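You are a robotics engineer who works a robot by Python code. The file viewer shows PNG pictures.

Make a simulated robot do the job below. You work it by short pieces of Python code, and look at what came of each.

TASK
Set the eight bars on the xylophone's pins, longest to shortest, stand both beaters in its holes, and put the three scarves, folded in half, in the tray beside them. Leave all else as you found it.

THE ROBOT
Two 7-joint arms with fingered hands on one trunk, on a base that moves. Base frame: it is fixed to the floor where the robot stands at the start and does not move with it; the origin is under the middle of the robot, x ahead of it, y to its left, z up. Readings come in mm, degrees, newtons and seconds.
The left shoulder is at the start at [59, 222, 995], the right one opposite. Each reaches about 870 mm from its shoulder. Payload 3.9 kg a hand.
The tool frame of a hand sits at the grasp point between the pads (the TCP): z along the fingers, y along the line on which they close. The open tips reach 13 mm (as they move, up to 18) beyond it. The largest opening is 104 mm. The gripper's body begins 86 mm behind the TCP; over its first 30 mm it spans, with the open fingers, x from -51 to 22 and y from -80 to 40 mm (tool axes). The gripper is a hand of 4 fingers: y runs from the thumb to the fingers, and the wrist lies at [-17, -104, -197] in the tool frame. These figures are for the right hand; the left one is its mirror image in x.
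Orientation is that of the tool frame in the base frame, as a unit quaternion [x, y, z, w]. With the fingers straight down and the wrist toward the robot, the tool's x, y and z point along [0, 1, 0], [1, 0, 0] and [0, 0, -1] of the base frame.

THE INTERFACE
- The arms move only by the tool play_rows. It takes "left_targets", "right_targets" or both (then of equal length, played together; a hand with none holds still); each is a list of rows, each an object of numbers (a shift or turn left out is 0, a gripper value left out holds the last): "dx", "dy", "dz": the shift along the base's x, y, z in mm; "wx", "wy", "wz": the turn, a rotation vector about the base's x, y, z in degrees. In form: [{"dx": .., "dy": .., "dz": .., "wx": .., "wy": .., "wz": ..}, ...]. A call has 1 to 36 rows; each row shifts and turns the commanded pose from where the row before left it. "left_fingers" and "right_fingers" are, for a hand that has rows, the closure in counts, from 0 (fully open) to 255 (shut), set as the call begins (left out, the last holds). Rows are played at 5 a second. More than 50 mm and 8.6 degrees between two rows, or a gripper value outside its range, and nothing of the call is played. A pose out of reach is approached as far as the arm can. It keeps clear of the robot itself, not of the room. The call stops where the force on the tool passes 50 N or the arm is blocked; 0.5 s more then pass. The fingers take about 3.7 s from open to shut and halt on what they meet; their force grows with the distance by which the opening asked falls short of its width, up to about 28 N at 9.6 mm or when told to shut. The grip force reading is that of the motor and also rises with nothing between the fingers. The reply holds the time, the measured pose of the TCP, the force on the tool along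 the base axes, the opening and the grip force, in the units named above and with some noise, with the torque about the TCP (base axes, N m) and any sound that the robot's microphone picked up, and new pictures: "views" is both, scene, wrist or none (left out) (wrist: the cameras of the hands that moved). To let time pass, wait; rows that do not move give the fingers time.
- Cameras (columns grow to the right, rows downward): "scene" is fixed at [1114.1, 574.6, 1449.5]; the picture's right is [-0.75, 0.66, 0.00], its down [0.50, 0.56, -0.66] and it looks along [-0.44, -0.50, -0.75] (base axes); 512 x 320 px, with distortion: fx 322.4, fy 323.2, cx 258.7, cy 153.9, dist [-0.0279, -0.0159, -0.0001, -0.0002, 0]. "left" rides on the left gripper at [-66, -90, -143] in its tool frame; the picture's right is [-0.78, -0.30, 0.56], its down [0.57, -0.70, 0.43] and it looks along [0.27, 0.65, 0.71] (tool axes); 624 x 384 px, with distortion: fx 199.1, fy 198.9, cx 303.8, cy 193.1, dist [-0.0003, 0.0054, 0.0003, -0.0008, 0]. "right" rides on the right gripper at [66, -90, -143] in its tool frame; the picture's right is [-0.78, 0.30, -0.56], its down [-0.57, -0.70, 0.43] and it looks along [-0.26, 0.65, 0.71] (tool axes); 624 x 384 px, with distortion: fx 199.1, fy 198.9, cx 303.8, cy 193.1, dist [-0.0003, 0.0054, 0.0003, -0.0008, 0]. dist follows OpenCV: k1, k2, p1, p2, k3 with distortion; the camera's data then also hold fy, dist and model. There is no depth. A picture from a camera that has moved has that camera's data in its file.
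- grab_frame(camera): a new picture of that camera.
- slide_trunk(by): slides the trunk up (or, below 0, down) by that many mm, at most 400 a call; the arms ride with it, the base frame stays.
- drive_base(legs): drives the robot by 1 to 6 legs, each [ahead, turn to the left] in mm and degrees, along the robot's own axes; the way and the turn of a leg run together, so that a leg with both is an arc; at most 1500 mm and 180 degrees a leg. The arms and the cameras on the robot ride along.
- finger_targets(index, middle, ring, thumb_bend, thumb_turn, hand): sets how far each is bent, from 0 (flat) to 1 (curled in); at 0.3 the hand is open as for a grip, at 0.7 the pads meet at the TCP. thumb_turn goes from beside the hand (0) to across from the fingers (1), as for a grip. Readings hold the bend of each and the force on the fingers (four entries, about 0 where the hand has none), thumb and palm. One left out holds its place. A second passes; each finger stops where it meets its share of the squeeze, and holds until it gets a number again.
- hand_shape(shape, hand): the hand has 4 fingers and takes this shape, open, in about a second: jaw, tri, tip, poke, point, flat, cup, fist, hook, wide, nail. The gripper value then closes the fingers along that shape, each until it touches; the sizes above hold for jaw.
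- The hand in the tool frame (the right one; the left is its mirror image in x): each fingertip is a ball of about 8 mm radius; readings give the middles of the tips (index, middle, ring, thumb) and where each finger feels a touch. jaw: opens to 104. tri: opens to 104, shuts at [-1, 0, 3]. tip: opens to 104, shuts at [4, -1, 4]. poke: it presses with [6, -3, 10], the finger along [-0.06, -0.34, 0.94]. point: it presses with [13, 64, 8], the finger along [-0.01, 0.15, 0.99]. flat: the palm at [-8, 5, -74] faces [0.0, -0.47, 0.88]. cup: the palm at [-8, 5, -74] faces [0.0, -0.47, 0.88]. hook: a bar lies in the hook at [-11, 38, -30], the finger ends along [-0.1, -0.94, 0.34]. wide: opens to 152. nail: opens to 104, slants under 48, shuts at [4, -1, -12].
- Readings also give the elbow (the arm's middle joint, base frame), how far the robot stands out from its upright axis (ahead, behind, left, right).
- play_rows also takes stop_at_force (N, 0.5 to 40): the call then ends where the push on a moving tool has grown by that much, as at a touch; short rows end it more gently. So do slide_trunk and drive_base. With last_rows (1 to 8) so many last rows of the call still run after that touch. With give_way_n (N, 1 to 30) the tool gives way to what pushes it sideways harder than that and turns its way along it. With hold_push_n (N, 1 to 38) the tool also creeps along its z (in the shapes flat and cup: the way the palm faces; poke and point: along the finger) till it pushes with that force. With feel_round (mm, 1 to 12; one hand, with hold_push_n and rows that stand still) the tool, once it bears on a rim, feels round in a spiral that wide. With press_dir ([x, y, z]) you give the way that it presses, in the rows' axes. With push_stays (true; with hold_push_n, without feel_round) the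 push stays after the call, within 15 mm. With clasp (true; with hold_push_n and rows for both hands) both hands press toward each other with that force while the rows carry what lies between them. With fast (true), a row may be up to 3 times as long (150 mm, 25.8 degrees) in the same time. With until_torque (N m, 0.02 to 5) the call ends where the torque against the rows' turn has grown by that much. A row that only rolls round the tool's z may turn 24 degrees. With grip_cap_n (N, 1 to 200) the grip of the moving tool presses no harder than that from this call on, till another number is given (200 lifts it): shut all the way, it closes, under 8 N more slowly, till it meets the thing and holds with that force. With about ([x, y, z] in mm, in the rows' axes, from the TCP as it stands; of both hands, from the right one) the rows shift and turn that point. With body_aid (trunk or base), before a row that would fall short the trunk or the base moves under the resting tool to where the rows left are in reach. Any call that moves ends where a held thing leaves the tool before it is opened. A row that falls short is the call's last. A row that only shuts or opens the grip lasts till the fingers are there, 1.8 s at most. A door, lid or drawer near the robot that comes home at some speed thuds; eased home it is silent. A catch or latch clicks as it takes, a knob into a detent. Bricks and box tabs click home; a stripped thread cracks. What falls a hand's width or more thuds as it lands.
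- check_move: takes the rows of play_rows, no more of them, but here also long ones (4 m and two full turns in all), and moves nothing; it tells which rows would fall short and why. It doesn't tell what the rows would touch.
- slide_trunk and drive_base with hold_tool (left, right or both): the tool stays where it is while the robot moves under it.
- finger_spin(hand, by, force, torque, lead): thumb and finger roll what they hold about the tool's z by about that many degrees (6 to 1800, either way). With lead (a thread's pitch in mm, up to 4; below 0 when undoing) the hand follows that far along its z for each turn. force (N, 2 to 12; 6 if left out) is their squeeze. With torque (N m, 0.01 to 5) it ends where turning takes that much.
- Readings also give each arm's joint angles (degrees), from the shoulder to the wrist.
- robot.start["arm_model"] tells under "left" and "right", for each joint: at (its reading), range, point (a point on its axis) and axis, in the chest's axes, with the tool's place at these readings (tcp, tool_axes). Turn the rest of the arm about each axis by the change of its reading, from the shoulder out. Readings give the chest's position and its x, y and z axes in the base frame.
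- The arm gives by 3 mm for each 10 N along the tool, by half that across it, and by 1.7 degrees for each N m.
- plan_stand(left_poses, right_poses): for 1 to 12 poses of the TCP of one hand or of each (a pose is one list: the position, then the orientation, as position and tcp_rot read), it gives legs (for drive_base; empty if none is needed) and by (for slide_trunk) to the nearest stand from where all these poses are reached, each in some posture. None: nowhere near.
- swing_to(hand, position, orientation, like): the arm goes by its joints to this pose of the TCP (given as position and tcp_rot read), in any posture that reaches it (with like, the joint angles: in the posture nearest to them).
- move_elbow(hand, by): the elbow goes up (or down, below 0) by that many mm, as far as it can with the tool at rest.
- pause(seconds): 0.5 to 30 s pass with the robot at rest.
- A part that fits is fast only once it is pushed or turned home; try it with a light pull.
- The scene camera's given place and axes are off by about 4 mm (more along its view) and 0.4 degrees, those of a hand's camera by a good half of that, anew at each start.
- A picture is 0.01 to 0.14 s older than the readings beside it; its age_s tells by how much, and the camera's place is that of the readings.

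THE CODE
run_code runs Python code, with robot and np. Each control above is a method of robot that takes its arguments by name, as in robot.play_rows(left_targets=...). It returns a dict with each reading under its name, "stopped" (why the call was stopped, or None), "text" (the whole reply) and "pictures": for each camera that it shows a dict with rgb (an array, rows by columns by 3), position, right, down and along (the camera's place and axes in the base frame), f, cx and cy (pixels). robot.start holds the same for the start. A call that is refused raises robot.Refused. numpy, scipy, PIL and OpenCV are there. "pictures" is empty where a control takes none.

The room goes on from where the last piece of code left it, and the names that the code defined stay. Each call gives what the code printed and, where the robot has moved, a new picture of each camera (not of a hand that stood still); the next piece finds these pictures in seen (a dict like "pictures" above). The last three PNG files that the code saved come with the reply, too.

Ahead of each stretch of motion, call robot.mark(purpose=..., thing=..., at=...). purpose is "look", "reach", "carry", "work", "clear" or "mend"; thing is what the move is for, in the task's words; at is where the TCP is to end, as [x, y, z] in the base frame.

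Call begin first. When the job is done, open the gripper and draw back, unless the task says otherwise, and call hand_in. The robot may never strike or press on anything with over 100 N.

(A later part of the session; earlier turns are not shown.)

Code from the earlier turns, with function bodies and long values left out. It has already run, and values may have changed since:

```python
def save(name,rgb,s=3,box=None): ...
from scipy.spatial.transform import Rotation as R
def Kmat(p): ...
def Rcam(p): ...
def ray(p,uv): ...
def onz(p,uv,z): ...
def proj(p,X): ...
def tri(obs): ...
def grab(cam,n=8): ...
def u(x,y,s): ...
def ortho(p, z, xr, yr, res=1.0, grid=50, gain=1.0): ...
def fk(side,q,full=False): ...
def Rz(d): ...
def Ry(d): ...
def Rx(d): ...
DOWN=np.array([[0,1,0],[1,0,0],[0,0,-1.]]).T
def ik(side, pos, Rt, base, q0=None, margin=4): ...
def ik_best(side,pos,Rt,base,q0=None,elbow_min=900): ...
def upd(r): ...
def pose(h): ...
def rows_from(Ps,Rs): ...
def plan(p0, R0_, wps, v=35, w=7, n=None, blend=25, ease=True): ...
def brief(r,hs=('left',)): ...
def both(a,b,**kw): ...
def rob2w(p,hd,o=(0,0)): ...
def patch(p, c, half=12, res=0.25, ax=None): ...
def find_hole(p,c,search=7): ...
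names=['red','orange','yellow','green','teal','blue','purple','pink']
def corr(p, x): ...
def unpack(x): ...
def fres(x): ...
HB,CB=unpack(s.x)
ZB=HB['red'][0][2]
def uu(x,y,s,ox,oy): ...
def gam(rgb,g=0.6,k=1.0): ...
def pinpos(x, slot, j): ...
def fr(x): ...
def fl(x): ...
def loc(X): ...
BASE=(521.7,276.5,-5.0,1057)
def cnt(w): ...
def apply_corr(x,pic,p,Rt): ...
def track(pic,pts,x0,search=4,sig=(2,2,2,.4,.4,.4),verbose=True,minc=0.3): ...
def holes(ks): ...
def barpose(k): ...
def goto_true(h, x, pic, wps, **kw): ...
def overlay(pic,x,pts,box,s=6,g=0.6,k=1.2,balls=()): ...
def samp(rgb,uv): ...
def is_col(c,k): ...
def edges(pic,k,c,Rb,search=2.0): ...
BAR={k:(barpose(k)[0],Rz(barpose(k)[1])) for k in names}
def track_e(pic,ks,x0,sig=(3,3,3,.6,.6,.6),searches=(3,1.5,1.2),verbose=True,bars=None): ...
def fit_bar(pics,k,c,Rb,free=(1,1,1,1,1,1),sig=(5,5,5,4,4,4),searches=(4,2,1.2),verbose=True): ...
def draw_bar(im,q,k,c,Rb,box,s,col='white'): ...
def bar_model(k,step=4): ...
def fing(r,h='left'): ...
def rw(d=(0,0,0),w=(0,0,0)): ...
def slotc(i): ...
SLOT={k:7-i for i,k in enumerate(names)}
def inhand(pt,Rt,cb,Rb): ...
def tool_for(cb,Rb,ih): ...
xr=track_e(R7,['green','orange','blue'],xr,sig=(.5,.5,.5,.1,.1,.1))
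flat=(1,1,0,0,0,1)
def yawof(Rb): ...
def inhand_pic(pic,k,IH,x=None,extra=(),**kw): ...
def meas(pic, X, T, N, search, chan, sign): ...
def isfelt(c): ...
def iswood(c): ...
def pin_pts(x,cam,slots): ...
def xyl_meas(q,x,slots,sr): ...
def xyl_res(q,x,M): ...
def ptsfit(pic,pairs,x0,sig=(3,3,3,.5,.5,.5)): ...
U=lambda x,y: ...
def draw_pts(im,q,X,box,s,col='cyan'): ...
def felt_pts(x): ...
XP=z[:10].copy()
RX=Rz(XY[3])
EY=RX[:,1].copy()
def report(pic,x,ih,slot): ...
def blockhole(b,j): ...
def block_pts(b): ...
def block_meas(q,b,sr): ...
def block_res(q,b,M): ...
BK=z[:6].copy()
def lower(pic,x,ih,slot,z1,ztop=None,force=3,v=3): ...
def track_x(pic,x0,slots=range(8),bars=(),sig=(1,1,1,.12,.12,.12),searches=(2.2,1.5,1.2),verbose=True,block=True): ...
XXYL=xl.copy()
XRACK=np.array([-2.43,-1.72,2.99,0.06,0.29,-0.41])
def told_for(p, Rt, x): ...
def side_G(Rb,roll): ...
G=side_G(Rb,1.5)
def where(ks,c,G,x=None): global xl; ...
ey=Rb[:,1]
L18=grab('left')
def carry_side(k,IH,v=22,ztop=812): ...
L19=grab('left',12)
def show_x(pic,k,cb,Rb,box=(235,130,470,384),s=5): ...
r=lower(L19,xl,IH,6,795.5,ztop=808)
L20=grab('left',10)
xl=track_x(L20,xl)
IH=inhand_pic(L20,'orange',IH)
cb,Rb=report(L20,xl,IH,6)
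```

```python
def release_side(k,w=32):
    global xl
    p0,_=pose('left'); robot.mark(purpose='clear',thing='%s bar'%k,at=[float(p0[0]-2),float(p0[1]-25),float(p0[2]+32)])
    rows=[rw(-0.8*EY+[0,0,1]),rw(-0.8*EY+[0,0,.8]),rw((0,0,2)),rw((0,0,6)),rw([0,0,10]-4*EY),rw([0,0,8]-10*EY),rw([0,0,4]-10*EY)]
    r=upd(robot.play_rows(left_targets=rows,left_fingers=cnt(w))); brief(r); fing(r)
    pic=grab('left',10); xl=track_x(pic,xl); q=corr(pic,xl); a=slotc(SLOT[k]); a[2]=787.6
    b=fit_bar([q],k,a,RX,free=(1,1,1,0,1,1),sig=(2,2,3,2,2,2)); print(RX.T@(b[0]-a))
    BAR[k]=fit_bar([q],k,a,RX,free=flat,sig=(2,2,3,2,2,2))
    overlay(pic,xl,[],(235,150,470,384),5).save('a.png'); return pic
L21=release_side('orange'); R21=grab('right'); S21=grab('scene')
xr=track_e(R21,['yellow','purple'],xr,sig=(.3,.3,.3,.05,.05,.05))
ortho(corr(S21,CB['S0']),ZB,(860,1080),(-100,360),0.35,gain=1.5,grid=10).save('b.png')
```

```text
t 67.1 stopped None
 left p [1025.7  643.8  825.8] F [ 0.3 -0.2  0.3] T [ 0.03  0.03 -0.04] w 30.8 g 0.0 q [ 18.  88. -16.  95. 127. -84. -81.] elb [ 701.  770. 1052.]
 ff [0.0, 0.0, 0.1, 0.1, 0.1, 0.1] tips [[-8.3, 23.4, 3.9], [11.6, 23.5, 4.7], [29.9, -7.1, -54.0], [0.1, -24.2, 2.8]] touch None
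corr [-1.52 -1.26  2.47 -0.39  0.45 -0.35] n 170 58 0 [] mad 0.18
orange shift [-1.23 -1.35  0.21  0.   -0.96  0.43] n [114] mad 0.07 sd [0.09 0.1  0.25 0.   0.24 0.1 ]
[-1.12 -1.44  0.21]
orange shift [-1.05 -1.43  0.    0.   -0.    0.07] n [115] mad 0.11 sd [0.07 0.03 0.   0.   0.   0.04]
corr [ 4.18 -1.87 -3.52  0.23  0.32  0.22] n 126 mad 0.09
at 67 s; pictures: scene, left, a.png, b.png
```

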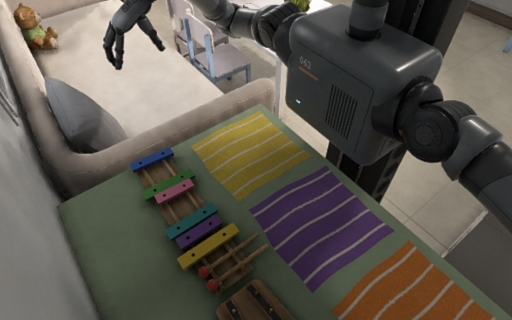

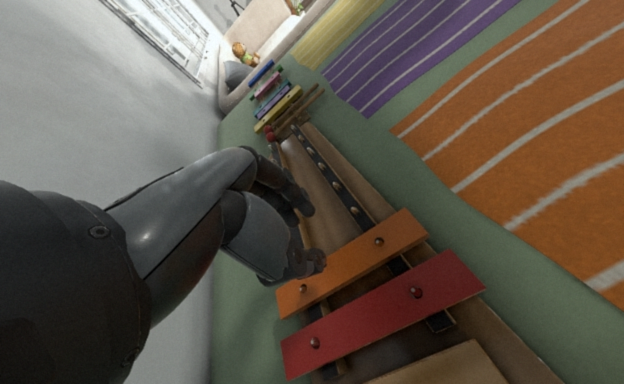

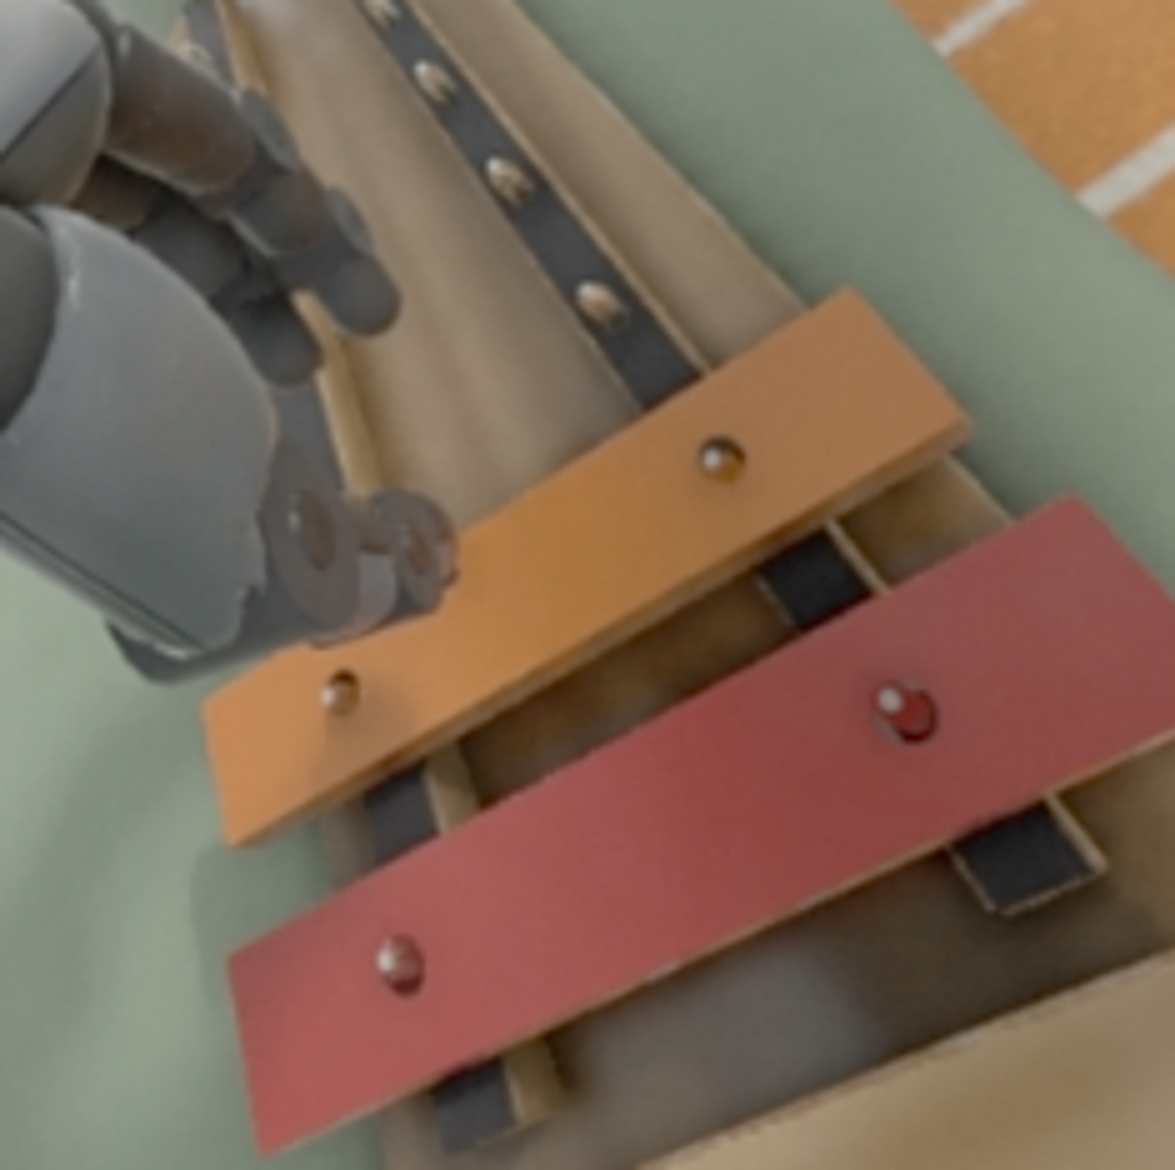

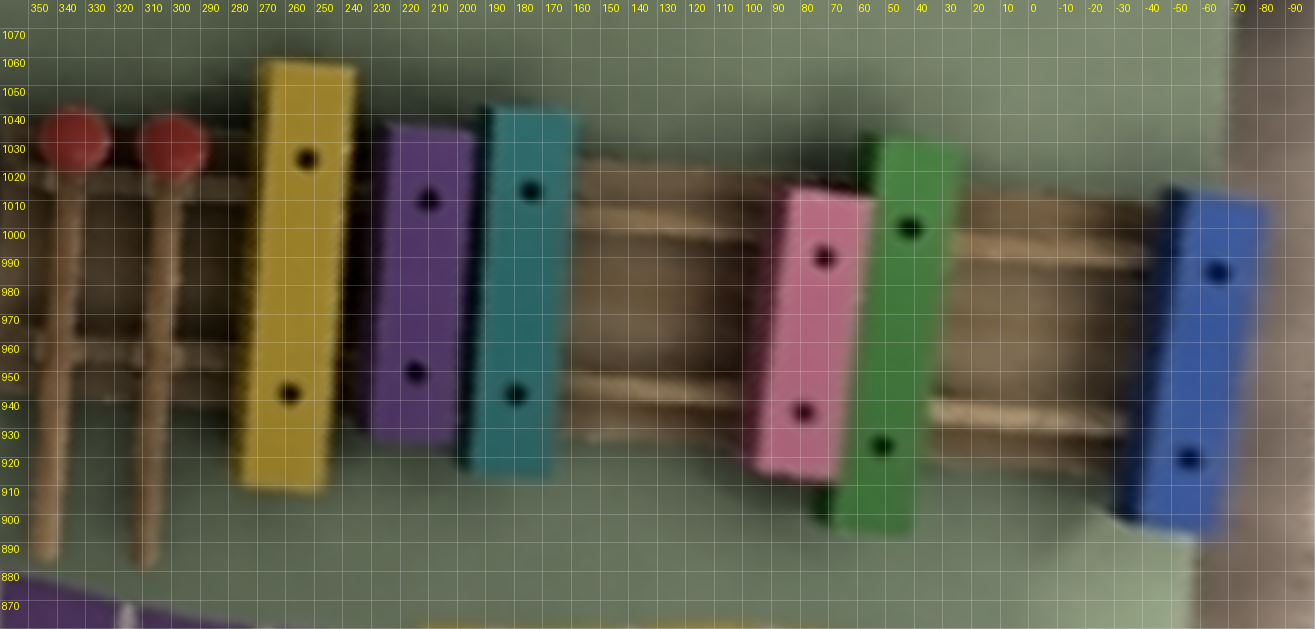

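```python
qS=corr(S21,CB['S0']); qR=corr(R21,xr)
BAR['pink']=fit_bar([qS,qR],'pink',[963,75.5,ZB],Rz(-7.5),free=flat)
BAR['green']=fit_bar([qS,qR],'green',[962,46.5,ZB],Rz(-7.3),free=flat)
BAR['blue']=fit_bar([qS,qR],'blue',[952,-61,ZB],Rz(-8.5),free=(1,1,1,1,0,1))
BAR['teal']=fit_bar([qS,qR],'teal',*BAR['teal'],free=flat)
BAR['purple']=fit_bar([qS,qR],'purple',*BAR['purple'],free=flat)
for k in names[2:]: print(k,BAR[k][0],round(yawof(BAR[k][1]),2))
k='yellow'; c,Rb=BAR[k]; G=side_G(Rb,1.5); ey=Rb[:,1]
robot.mark(purpose='reach',thing='third bar (yellow)',at=[float(c[0]),float(c[1]),769.])
pg,Rg=told_for(c+[0,0,22],G,XRACK+[0.5,0.5,0,0,0,0])
rows=plan(*pose('left'),[(pg+[4,50,24],Rg),(pg,Rg)],v=42,blend=25)
r=upd(robot.play_rows(left_targets=rows,left_fingers=189)); brief(r); fing(r)
L22=grab('left'); xl=track_e(L22,['yellow','purple','teal','green','pink'],XRACK,sig=(2,2,2,.3,.3,.3)); pt,Rt=apply_corr(xl,L22,*pose('left')); print(G.T@(pt-c),np.degrees(R.from_matrix(Rt@G.T).as_rotvec()))
box=(230,100,540,384); im=overlay(L22,xl,[],box,4)
for kk_ in ['yellow','purple','teal','green','pink']: draw_bar(im,corr(L22,xl),kk_,*BAR[kk_],box,4)
im.save('a.png')
```

```text
pink shift [-0.02 -0.47 -0.   -0.    0.    0.03] n [94, 93] mad 0.10 sd [0.08 0.06 0.   0.   0.   0.11]
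green shift [-0.23 -0.59 -0.    0.    0.   -0.11] n [116, 90] mad 0.20 sd [0.12 0.08 0.   0.   0.   0.1 ]
blue shift [ 0.12 -0.11 -0.09  0.88 -0.   -0.41] n [106, 106] mad 0.13 sd [0.11 0.08 0.13 0.48 0.   0.12]
teal shift [-0.06  0.08 -0.    0.    0.    0.  ] n [110, 82] mad 0.09 sd [0.09 0.05 0.   0.   0.   0.08]
purple shift [ 0.19 -0.05  0.    0.    0.    0.12] n [100, 72] mad 0.09 sd [0.09 0.05 0.   0.   0.   0.11]
yellow [983.09 255.84 768.31] -4.31
green [961.77  45.91 768.31] -7.41
teal [977.47 176.89 768.31] -3.89
blue [952.12 -61.11 768.22] -8.91
purple [980.08 212.48 768.31] -4.12
pink [962.98  75.03 768.31] -7.47
t 70.0 stopped None
 left p [986.5 257.2 786.9] F [ 0.2 -0.4  0.6] T [ 0.08  0.02 -0.04] w 26.8 g 0.1 q [ 44.  53. -49. 122.  84. -63. -24.] elb [827. 667. 952.]
 ff [0.0, 0.0, 0.1, 0.0, 0.1, 0.0] tips [[-9.3, 20.3, 3.3], [10.9, 22.1, 3.4], [29.9, -7.1, -54.0], [-0.1, -22.6, 3.1]] touch None
corr [-2.81 -0.84  3.32 -0.03 -0.02 -0.32] n 185 mad 0.12
[  0.08   0.46 -21.99] [-0.27 -0.41 -0.13]
at 70 s; pictures: scene, left, a.png
```

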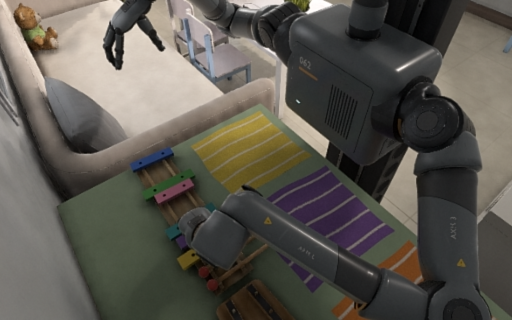

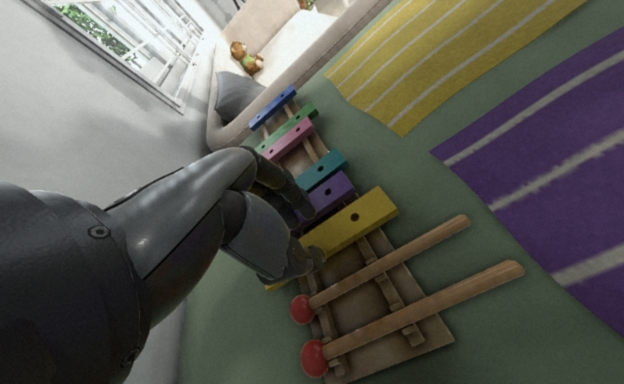

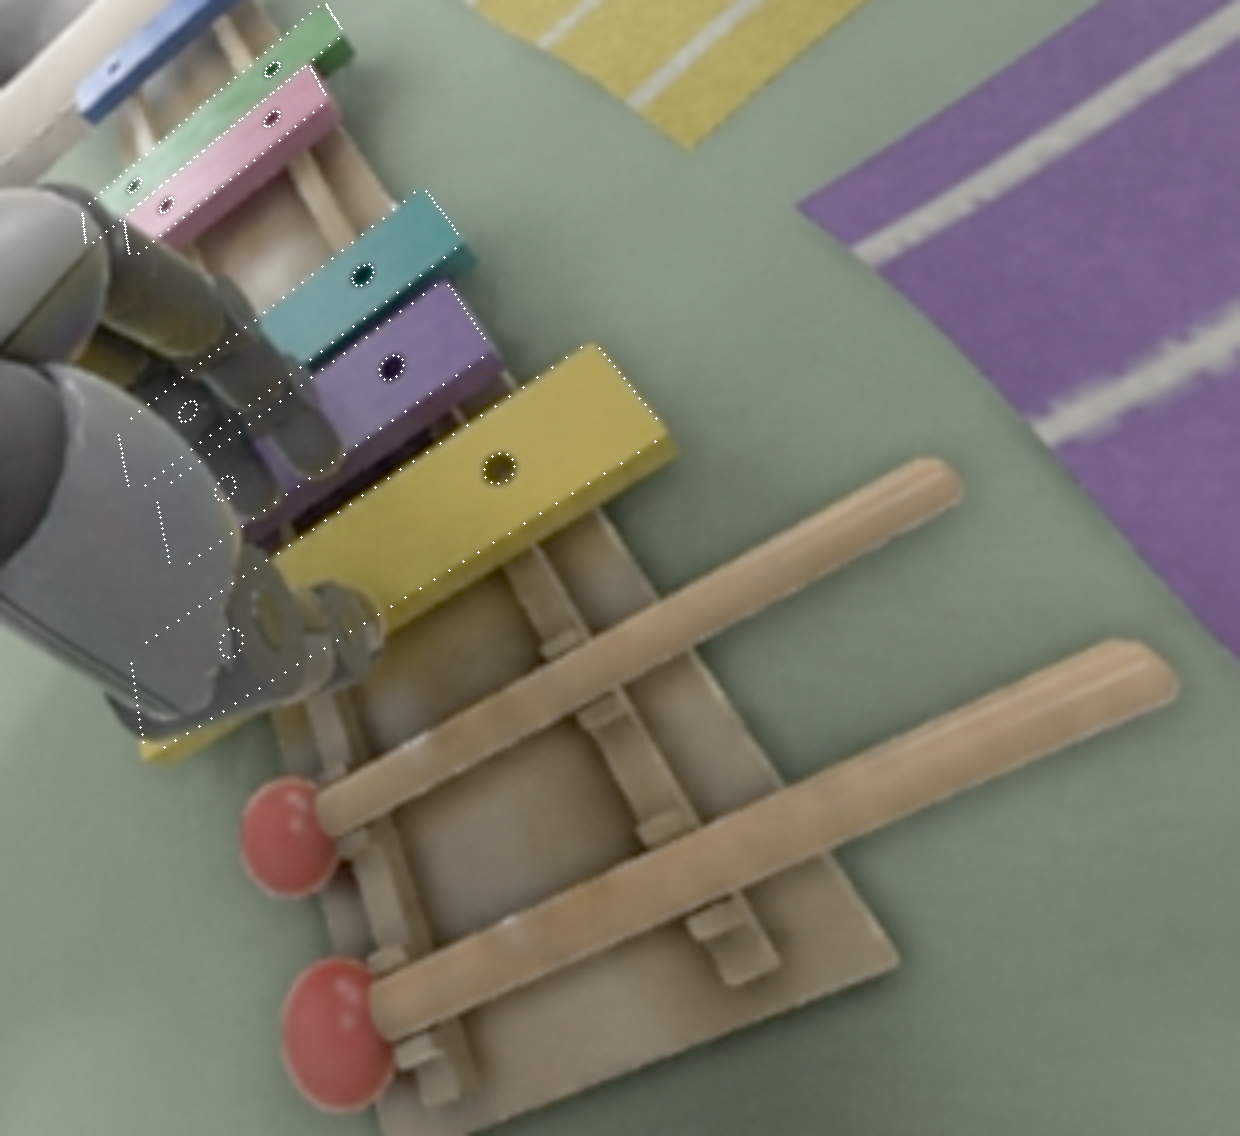

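```python
tgt=c.copy(); tgt[2]=c[2]+6.8
rows=goto_true('left',xl,L22,[(tgt+[0,0,4],G),(tgt,G)],v=6,blend=0)
r=upd(robot.play_rows(left_targets=rows,stop_at_force=5)); brief(r); fing(r)
r=upd(robot.play_rows(left_targets=[rw(-1.0*ey),rw(-1.5*ey+[0,0,-.8]),rw(-1.0*ey+[0,0,-1.6]),rw((0,0,-1.6)),rw((0,0,-.8))],left_fingers=159,stop_at_force=6)); brief(r); fing(r)
L23=where(['yellow','green','pink'],c,G); overlay(L23,xl,[],(230,100,480,384),4).save('a.png')
```

```text
t 71.5 stopped None
 left p [986.6 257.1 772.7] F [-0.1 -0.1  2.4] T [ 0.02 -0.04 -0.01] w 26.8 g 0.0 q [ 43.  53. -50. 121.  83. -62. -24.] elb [825. 665. 946.]
 ff [0.2, 1.6, 0.0, 0.1, 0.1, 0.0] tips [[-9.3, 20.3, 3.3], [10.2, 20.9, 4.6], [29.9, -7.1, -54.0], [-0.1, -22.6, 3.1]] touch [None, [10.6, 24.9, 7.6], None, None]
t 72.8 stopped None
 left p [985.9 253.8 768.6] F [0.  0.6 2.8] T [-0.06 -0.06  0.01] w 39.6 g 0.1 q [ 43.  52. -51. 120.  82. -62. -24.] elb [826. 662. 943.]
 ff [0.1, 2.6, 0.0, 0.0, 0.0, 0.1] tips [[-9.0, 26.9, 3.9], [10.4, 28.2, 4.2], [29.9, -7.1, -54.0], [-0.6, -28.4, 3.5]] touch [None, [10.9, 39.9, 3.7], None, None]
corr [-1.33  1.52  3.03 -0.29  0.52 -0.33] n 116 mad 0.11
 tcp rel bar [-0.24  1.6  -3.3 ] tips [[-9.3, 28.6, -0.4], [10.1, 30.0, -0.0], [-0.8, -26.7, 1.2]]
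at 73 s; pictures: scene, left, a.png
```

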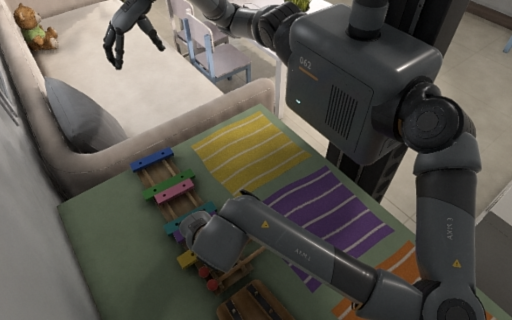

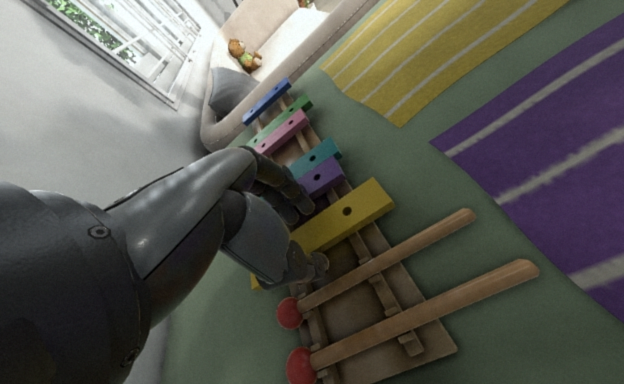

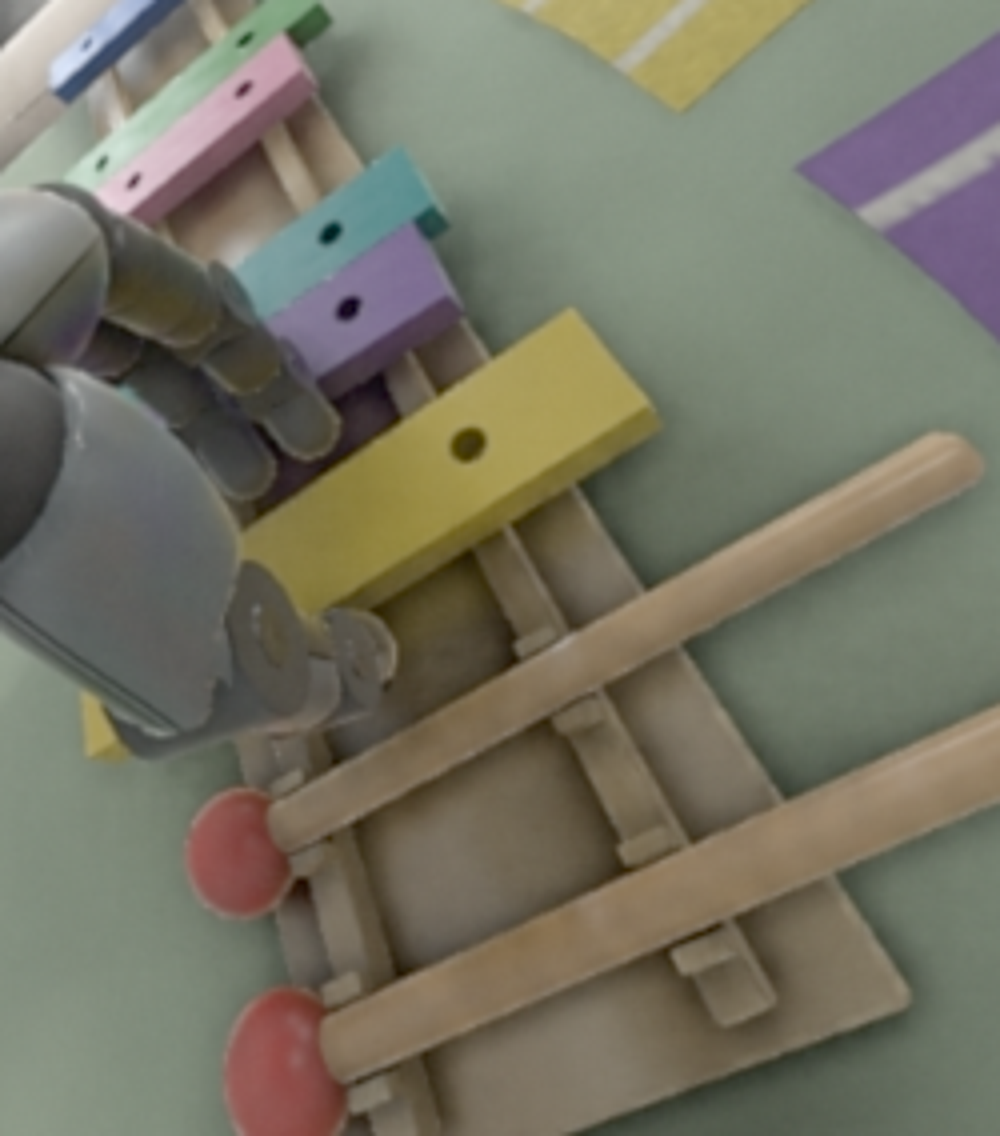

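```python
r=upd(robot.play_rows(left_targets=[rw(1.2*ey),rw(1.2*ey+[0,0,-.8]),rw((0,0,-1.3))],left_fingers=179,stop_at_force=4)); brief(r); fing(r)
r=upd(robot.play_rows(left_targets=[rw(),rw()],left_fingers=255,grip_cap_n=6)); brief(r); fing(r)
L24=grab('left')
IH=inhand_pic(L24,'yellow',(np.array([0,0,0.]),G.T@Rb))
```

```text
t 73.9 stopped None
 left p [986.4 256.1 765.2] F [0.3 0.1 0.5] T [ 0.04  0.02 -0.02] w 30.9 g 0.0 q [ 43.  52. -51. 120.  82. -62. -25.] elb [824. 664. 943.]
 ff [0.0, 0.3, 0.1, 0.1, 0.0, 0.0] tips [[-8.8, 23.9, 4.5], [11.5, 23.0, 2.5], [29.9, -7.1, -54.0], [0.3, -24.9, 3.0]] touch None
t 75.2 stopped None
 left p [986.3 255.9 765.2] F [ 0.3 -0.1  0.6] T [ 0.05  0.02 -0.03] w 25.6 g 5.8 q [ 43.  52. -51. 120.  82. -62. -25.] elb [824. 664. 943.]
 ff [3.2, 2.4, 0.0, 0.0, 5.5, 0.0] tips [[-8.8, 20.9, 4.2], [10.3, 20.9, 4.6], [29.6, -7.6, -60.2], [0.1, -20.8, 2.9]] touch [[-8.2, 15.6, 4.1], [10.8, 14.6, 3.6], None, [0.0, -14.0, 2.9]]
 in hand [-0.28  1.04 -1.12] [ 3.49 -0.18 -0.75]
at 75 s; pictures: scene, left
```

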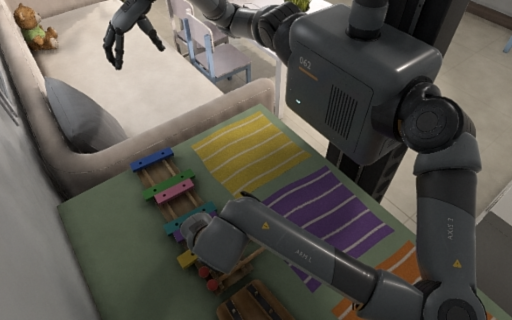

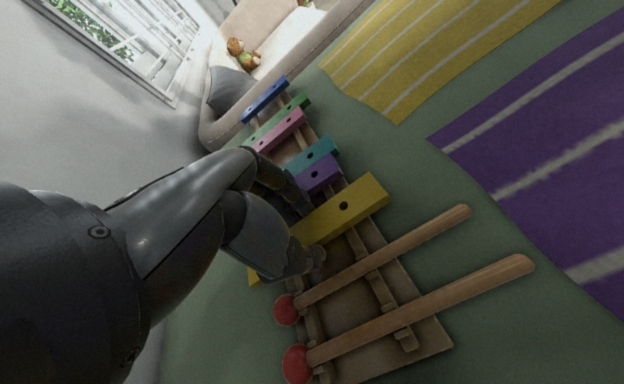

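```python
r=carry_side('yellow',IH,v=25)
L25=grab('left',12); xl=track_x(L25,XXYL,bars=('orange',)); IH=inhand_pic(L25,'yellow',IH); cb,Rb=report(L25,xl,IH,5); show_x(L25,'yellow',cb,Rb)
```

```text
20
t 79.7 stopped None
 left p [1024.1  628.1  809.2] F [-0.2 -0.1  0.4] T [ 0.05 -0.04 -0.01] w 24.3 g 6.6 q [ 18.  87. -19.  96. 127. -81. -81.] elb [ 703.  769. 1049.]
 ff [2.7, 2.5, 0.0, 0.1, 5.3, 0.1] tips [[-7.9, 20.1, 4.3], [11.0, 20.5, 4.1], [30.0, -5.0, -63.8], [0.1, -20.8, 2.9]] touch [[-9.0, 13.5, 4.2], [11.1, 14.4, 2.2], None, [1.1, -15.0, 3.4]]
corr [-1.42 -1.01  1.22 -0.64  0.52 -0.33] n 132 49 0 [120] mad 0.20
 in hand [ 0.47  0.5  -0.88] [ 2.37 -0.32  0.12]
 hole-pin (along, across, above tip centre): near [ 0.77  1.21 10.57] far [0.75 0.23 9.28]  tilt [-1.06  0.91 -0.68] top z 812.0
at 80 s; pictures: scene, left, a.png
```

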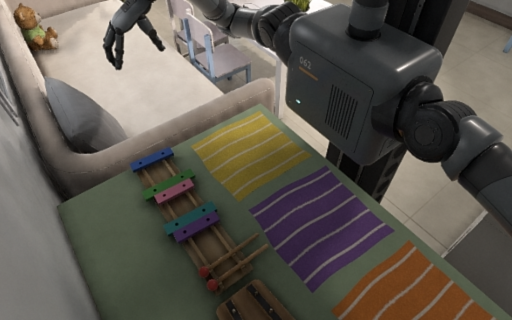

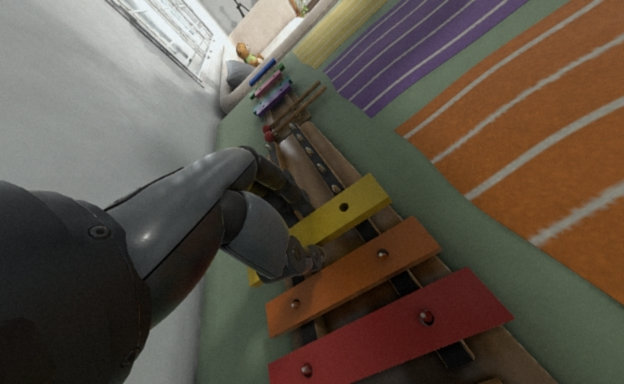

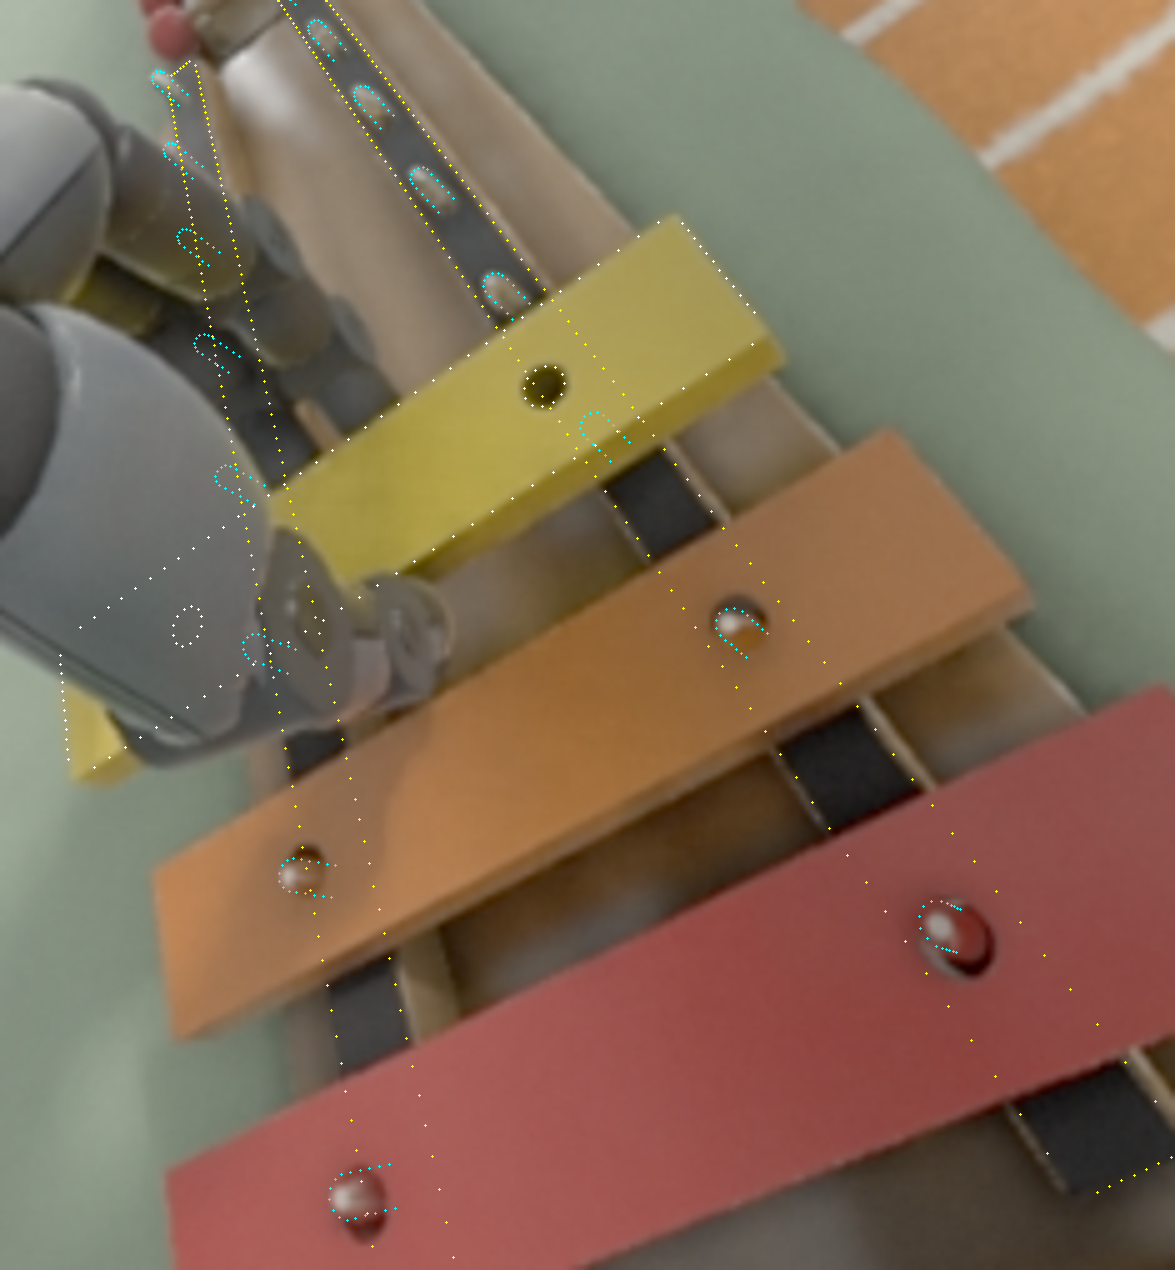

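```python
r=lower(L25,xl,IH,5,796.5,ztop=808)
L26=grab('left',10); xl=track_x(L26,xl); IH=inhand_pic(L26,'yellow',IH); cb,Rb=report(L26,xl,IH,5); overlay(L26,xl,[],(235,150,470,360),5).save('a.png')
```

```text
t 81.8 stopped None
 left p [1022.9  627.6  793.3] F [ 0.1 -0.5  0. ] T [ 0.08  0.   -0.03] w 24.2 g 5.6 q [ 17.  87. -20.  98. 126. -78. -81.] elb [ 699.  770. 1046.]
 ff [2.8, 2.6, 0.0, 0.0, 5.4, 0.0] tips [[-7.9, 20.1, 4.3], [11.0, 20.5, 4.1], [30.0, -5.0, -63.8], [0.6, -21.1, 3.3]] touch [[-8.5, 14.2, 4.7], [10.2, 14.4, 3.5], None, [1.3, -14.9, 3.1]]
corr [-1.89 -1.69  1.36 -0.56  0.4  -0.31] n 135 53 0 [] mad 0.18
 in hand [ 0.26  0.55 -0.45] [ 2.41 -0.43  0.16]
 hole-pin (along, across, above tip centre): near [-0.56 -0.34 -6.34] far [-0.56 -0.15 -6.4 ]  tilt [0.01 0.04 0.13] top z 795.7
at 82 s; pictures: scene, left, a.png
```

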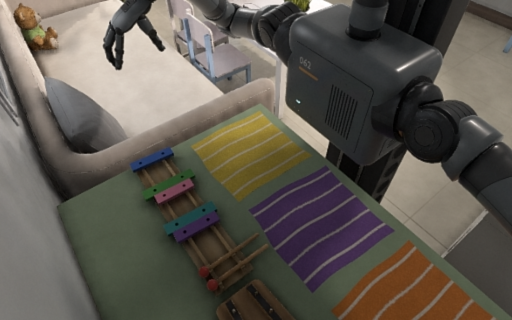

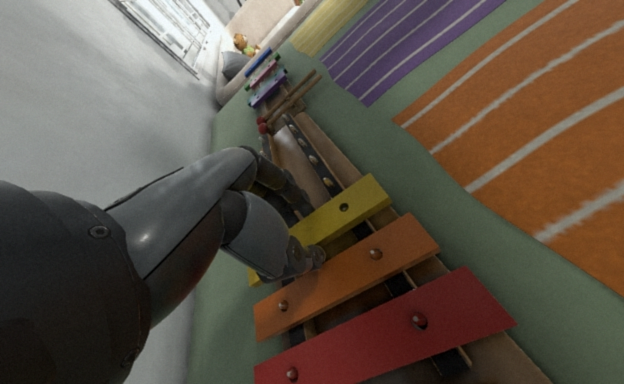

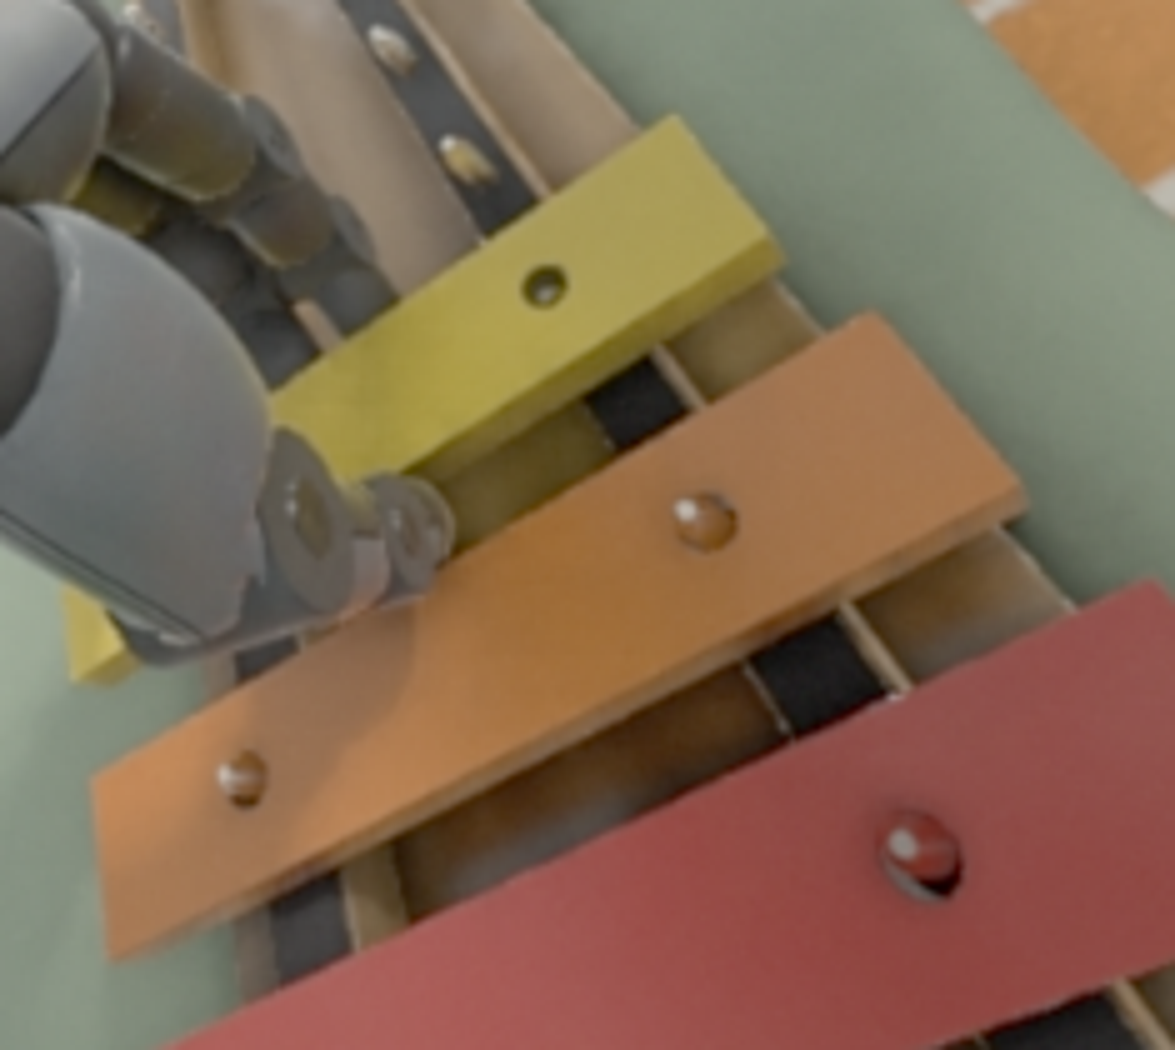

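```python
L27=release_side('yellow'); R27=grab('right'); S27=grab('scene')
qS=corr(S27,CB['S0']); qR=corr(R27,xr)
ortho(qS,ZB,(860,1080),(-100,360),0.35,gain=1.5,grid=10).save('b.png')
GE=Rz(-4.3)@DOWN
for t in [(962,46,752),(975,170,752),(952,-61,752),(1017,581,775),(1004,410,775)]:
    for q0 in ([45,50,-20,95,80,-80,30],[10,80,10,130,100,-80,20]):
        q,e,el,m=ik_best('left',t,GE,BASE,q0); print(t,q.round(0),round(e,1),el.round(0),round(m))
```

```text
t 83.7 stopped None
 left p [1020.9  601.5  825.5] F [ 0.  -0.2  0.3] T [ 0.03 -0.02 -0.01] w 30.1 g 0.1 q [ 18.  90. -17. 103. 127. -77. -76.] elb [ 698.  771. 1059.]
 ff [0.0, 0.0, 0.1, 0.0, 0.0, 0.0] tips [[-9.1, 23.0, 4.3], [10.4, 23.4, 3.4], [29.6, -6.2, -53.5], [1.1, -23.7, 2.9]] touch None
corr [-1.82 -1.22  2.19 -0.39  0.24 -0.35] n 143 57 0 [] mad 0.17
yellow shift [-0.69 -1.17 -0.3   0.   -1.07  0.6 ] n [109] mad 0.09 sd [0.07 0.1  0.26 0.   0.23 0.1 ]
[-0.6  -1.22 -0.3 ]
yellow shift [-0.53 -1.07  0.    0.   -0.    0.21] n [108] mad 0.13 sd [0.06 0.03 0.   0.   0.   0.05]
(962, 46, 752) [ 92.  11. -98. 100.  50. -80. 119.] 0.0 [ 908.  399. 1064.] 34
(962, 46, 752) [ 92.  11. -98. 100.  50. -80. 119.] 0.0 [ 908.  399. 1064.] 34
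(975, 170, 752) [ 72.  33. -90. 120.  32. -88. 109.] 0.1 [907. 540. 999.] 24
(975, 170, 752) [  84.   34. -100.  121.   39.  -81.  117.] 0.0 [ 918.  525. 1058.] 23
(952, -61, 752) [ 96. -11. -97.  71.  58. -77. 113.] 0.0 [ 854.  300. 1052.] 12
(952, -61, 752) [ 96. -11. -97.  71.  58. -77. 113.] 0.0 [ 854.  300. 1052.] 12
(1017, 581, 775) [-25.  98.  -2. 134.  40. -41.  64.] 0.0 [ 633.  780. 1090.] 10
(1017, 581, 775) [-15.  57.   1. 134.  37. -70.  34.] 0.0 [597. 737. 900.] 10
(1004, 410, 775) [ 13.  58. -37. 139.  20. -83.  63.] 0.0 [709. 717. 899.] 5
(1004, 410, 775) [ 13.  58. -37. 139.  20. -83.  63.] 0.0 [709. 717. 899.] 5
at 84 s; pictures: scene, left, a.png, b.png
```

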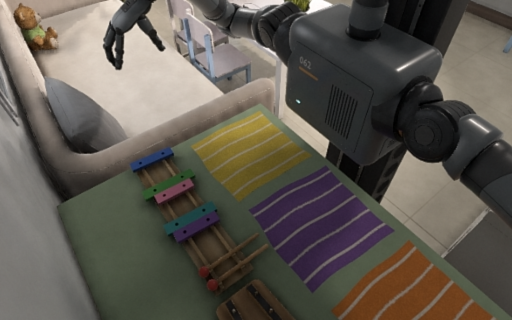

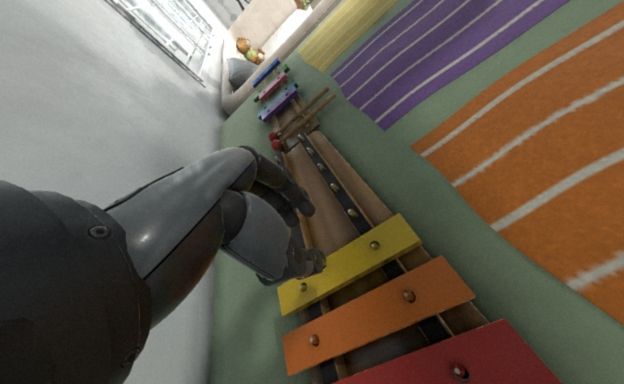

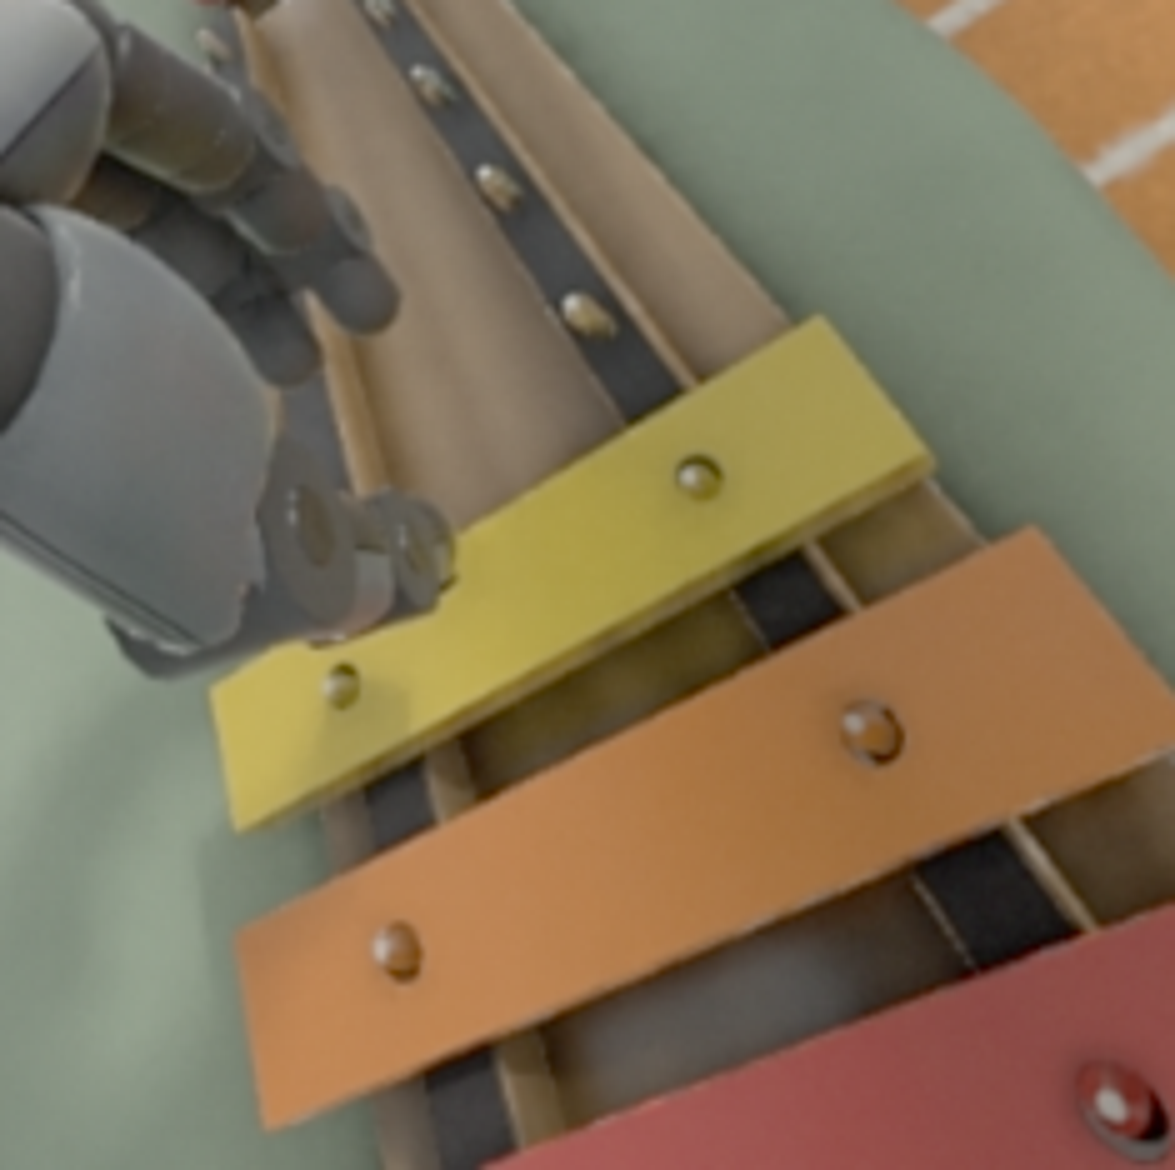

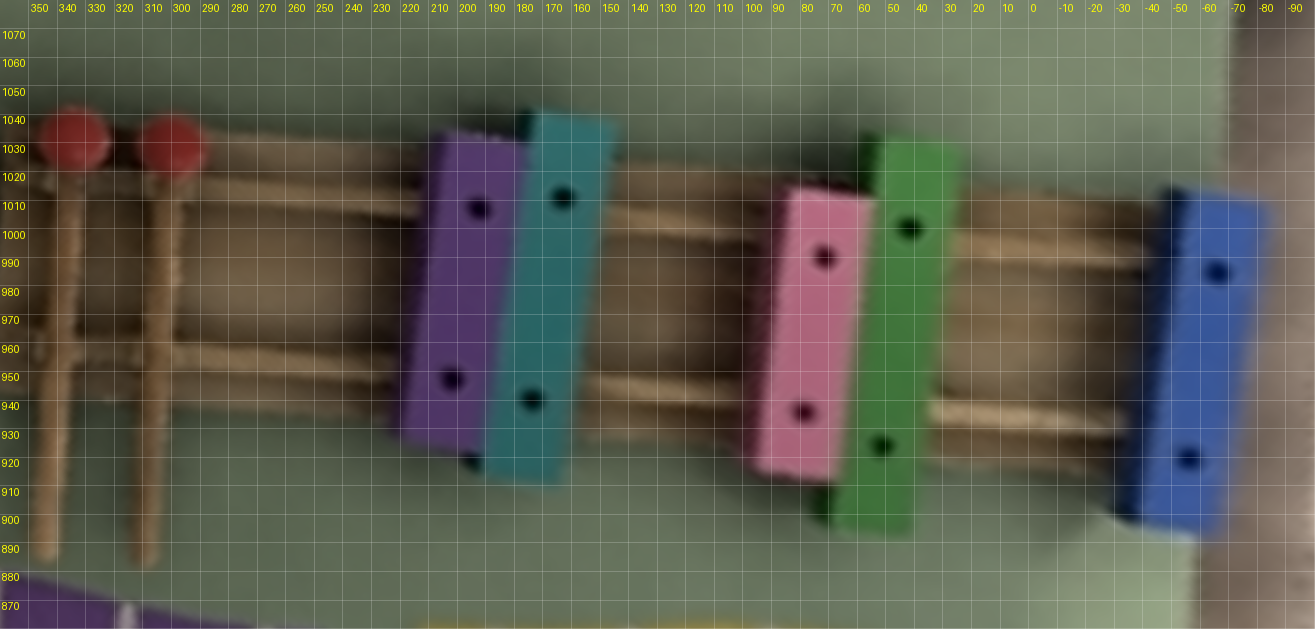

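```python
BAR['teal']=fit_bar([qS,qR],'teal',[975,168.5,ZB],Rz(-8.7),free=flat)
BAR['purple']=fit_bar([qS,qR],'purple',[977,197.5,ZB],Rz(-8.9),free=flat)
for k in names[3:]: print(k,BAR[k][0],round(yawof(BAR[k][1]),2))
k='green'; c,Rb=BAR[k]; G=side_G(Rb,1.5); ey=Rb[:,1]
robot.mark(purpose='reach',thing='fourth bar (green)',at=[float(c[0]),float(c[1]),769.])
pg,Rg=told_for(c+[0,0,22],G,np.array([-3.2,-1.8,3.0,.25,.25,-.35]))
rows=plan(*pose('left'),[(pg+[4,50,22],Rg),(pg,Rg)],v=42,blend=25)
r=upd(robot.play_rows(left_targets=rows,left_fingers=168)); brief(r); fing(r)
L28=grab('left'); xl=track_e(L28,['purple','teal','green','pink','blue'],XRACK,sig=(2,2,2,.3,.3,.3)); pt,Rt=apply_corr(xl,L28,*pose('left')); print(G.T@(pt-c),np.degrees(R.from_matrix(Rt@G.T).as_rotvec()))
```

```text
teal shift [ 0.4  -0.27 -0.   -0.    0.   -0.15] n [110, 92] mad 0.13 sd [0.1  0.05 0.   0.   0.   0.09]
purple shift [ 0.45 -0.23 -0.   -0.    0.    0.  ] n [100, 81] mad 0.14 sd [0.09 0.06 0.   0.   0.   0.11]
green [961.77  45.91 768.31] -7.41
teal [975.4  168.23 768.31] -8.85
blue [952.12 -61.11 768.22] -8.91
purple [977.45 197.27 768.31] -8.9
pink [962.98  75.03 768.31] -7.47
t 87.3 stopped None
 left p [966.7  47.4 788.5] F [ 0.1 -0.2  0.9] T [ 0.05 -0.02 -0.02] w 33.6 g 0.0 q [ 62.  20. -63.  98.  72. -61. -11.] elb [893. 491. 946.]
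 ff [0.0, 0.1, 0.0, 0.0, 0.1, 0.0] tips [[-9.9, 24.9, 4.1], [11.1, 26.3, 3.7], [29.6, -6.2, -53.5], [0.6, -25.5, 3.8]] touch None
corr [-3.56 -2.51  4.91  0.57  0.34 -0.19] n 191 mad 0.21
[  0.18   0.39 -23.76] [ 0.21 -0.08  0.23]
at 87 s; pictures: scene, left
```

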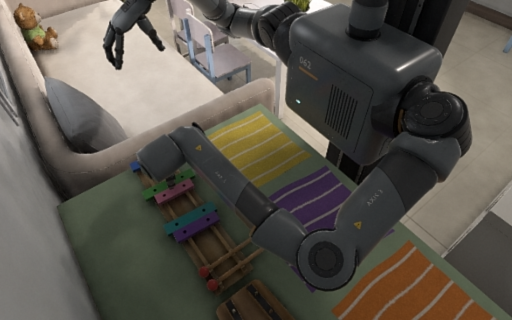

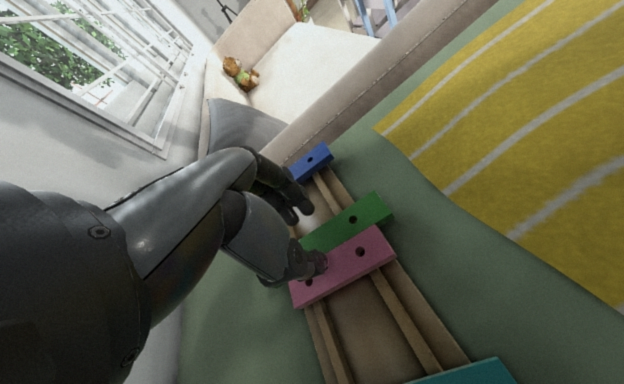

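```python
r=upd(robot.play_rows(left_targets=[rw((0,0,-3.5)),rw((0,0,-2.5))]+[rw((0,0,-1.))]*6,stop_at_force=2.5)); brief(r); fing(r)
zt=r['left_position'][2]
r=upd(robot.play_rows(left_targets=[rw([0,0,-.5]+1.5*ey)]+[rw(4*ey)]*5+[rw(1.5*ey)],stop_at_force=8)); brief(r); fing(r)
L29=grab('left'); overlay(L29,xl,[],(230,130,480,384),4).save('a.png')
```

```text
t 89.2 stopped stopped in row 7 (left hand): the force on the tool changed by as much as was asked; the commanded pose now lies on the row's line, as far along as the tool got
 left p [966.3  47.2 779.8] F [ 0.4 -0.3  0.9] T [ 0.09  0.01 -0.05] w 36.7 g 0.1 q [ 61.  20. -64.  98.  71. -60. -11.] elb [891. 491. 942.]
 ff [0.0, 0.0, 0.0, 0.0, 0.0, 0.0] tips [[-9.9, 24.9, 4.1], [11.1, 26.3, 3.7], [29.6, -6.2, -53.5], [-0.4, -25.5, 2.6]] touch None
t 90.9 stopped None
 left p [969.5  70.3 779.6] F [ 0.3 -0.3  0.4] T [ 0.05  0.02 -0.04] w 35.9 g 0.0 q [ 60.  24. -63. 101.  72. -60. -12.] elb [888. 513. 940.]
 ff [0.0, 0.0, 0.0, 0.0, 0.0, 0.1] tips [[-9.9, 24.9, 4.1], [11.1, 26.3, 3.7], [29.6, -6.2, -53.5], [-0.1, -27.1, 3.8]] touch None
at 91 s; pictures: scene, left, a.png
```

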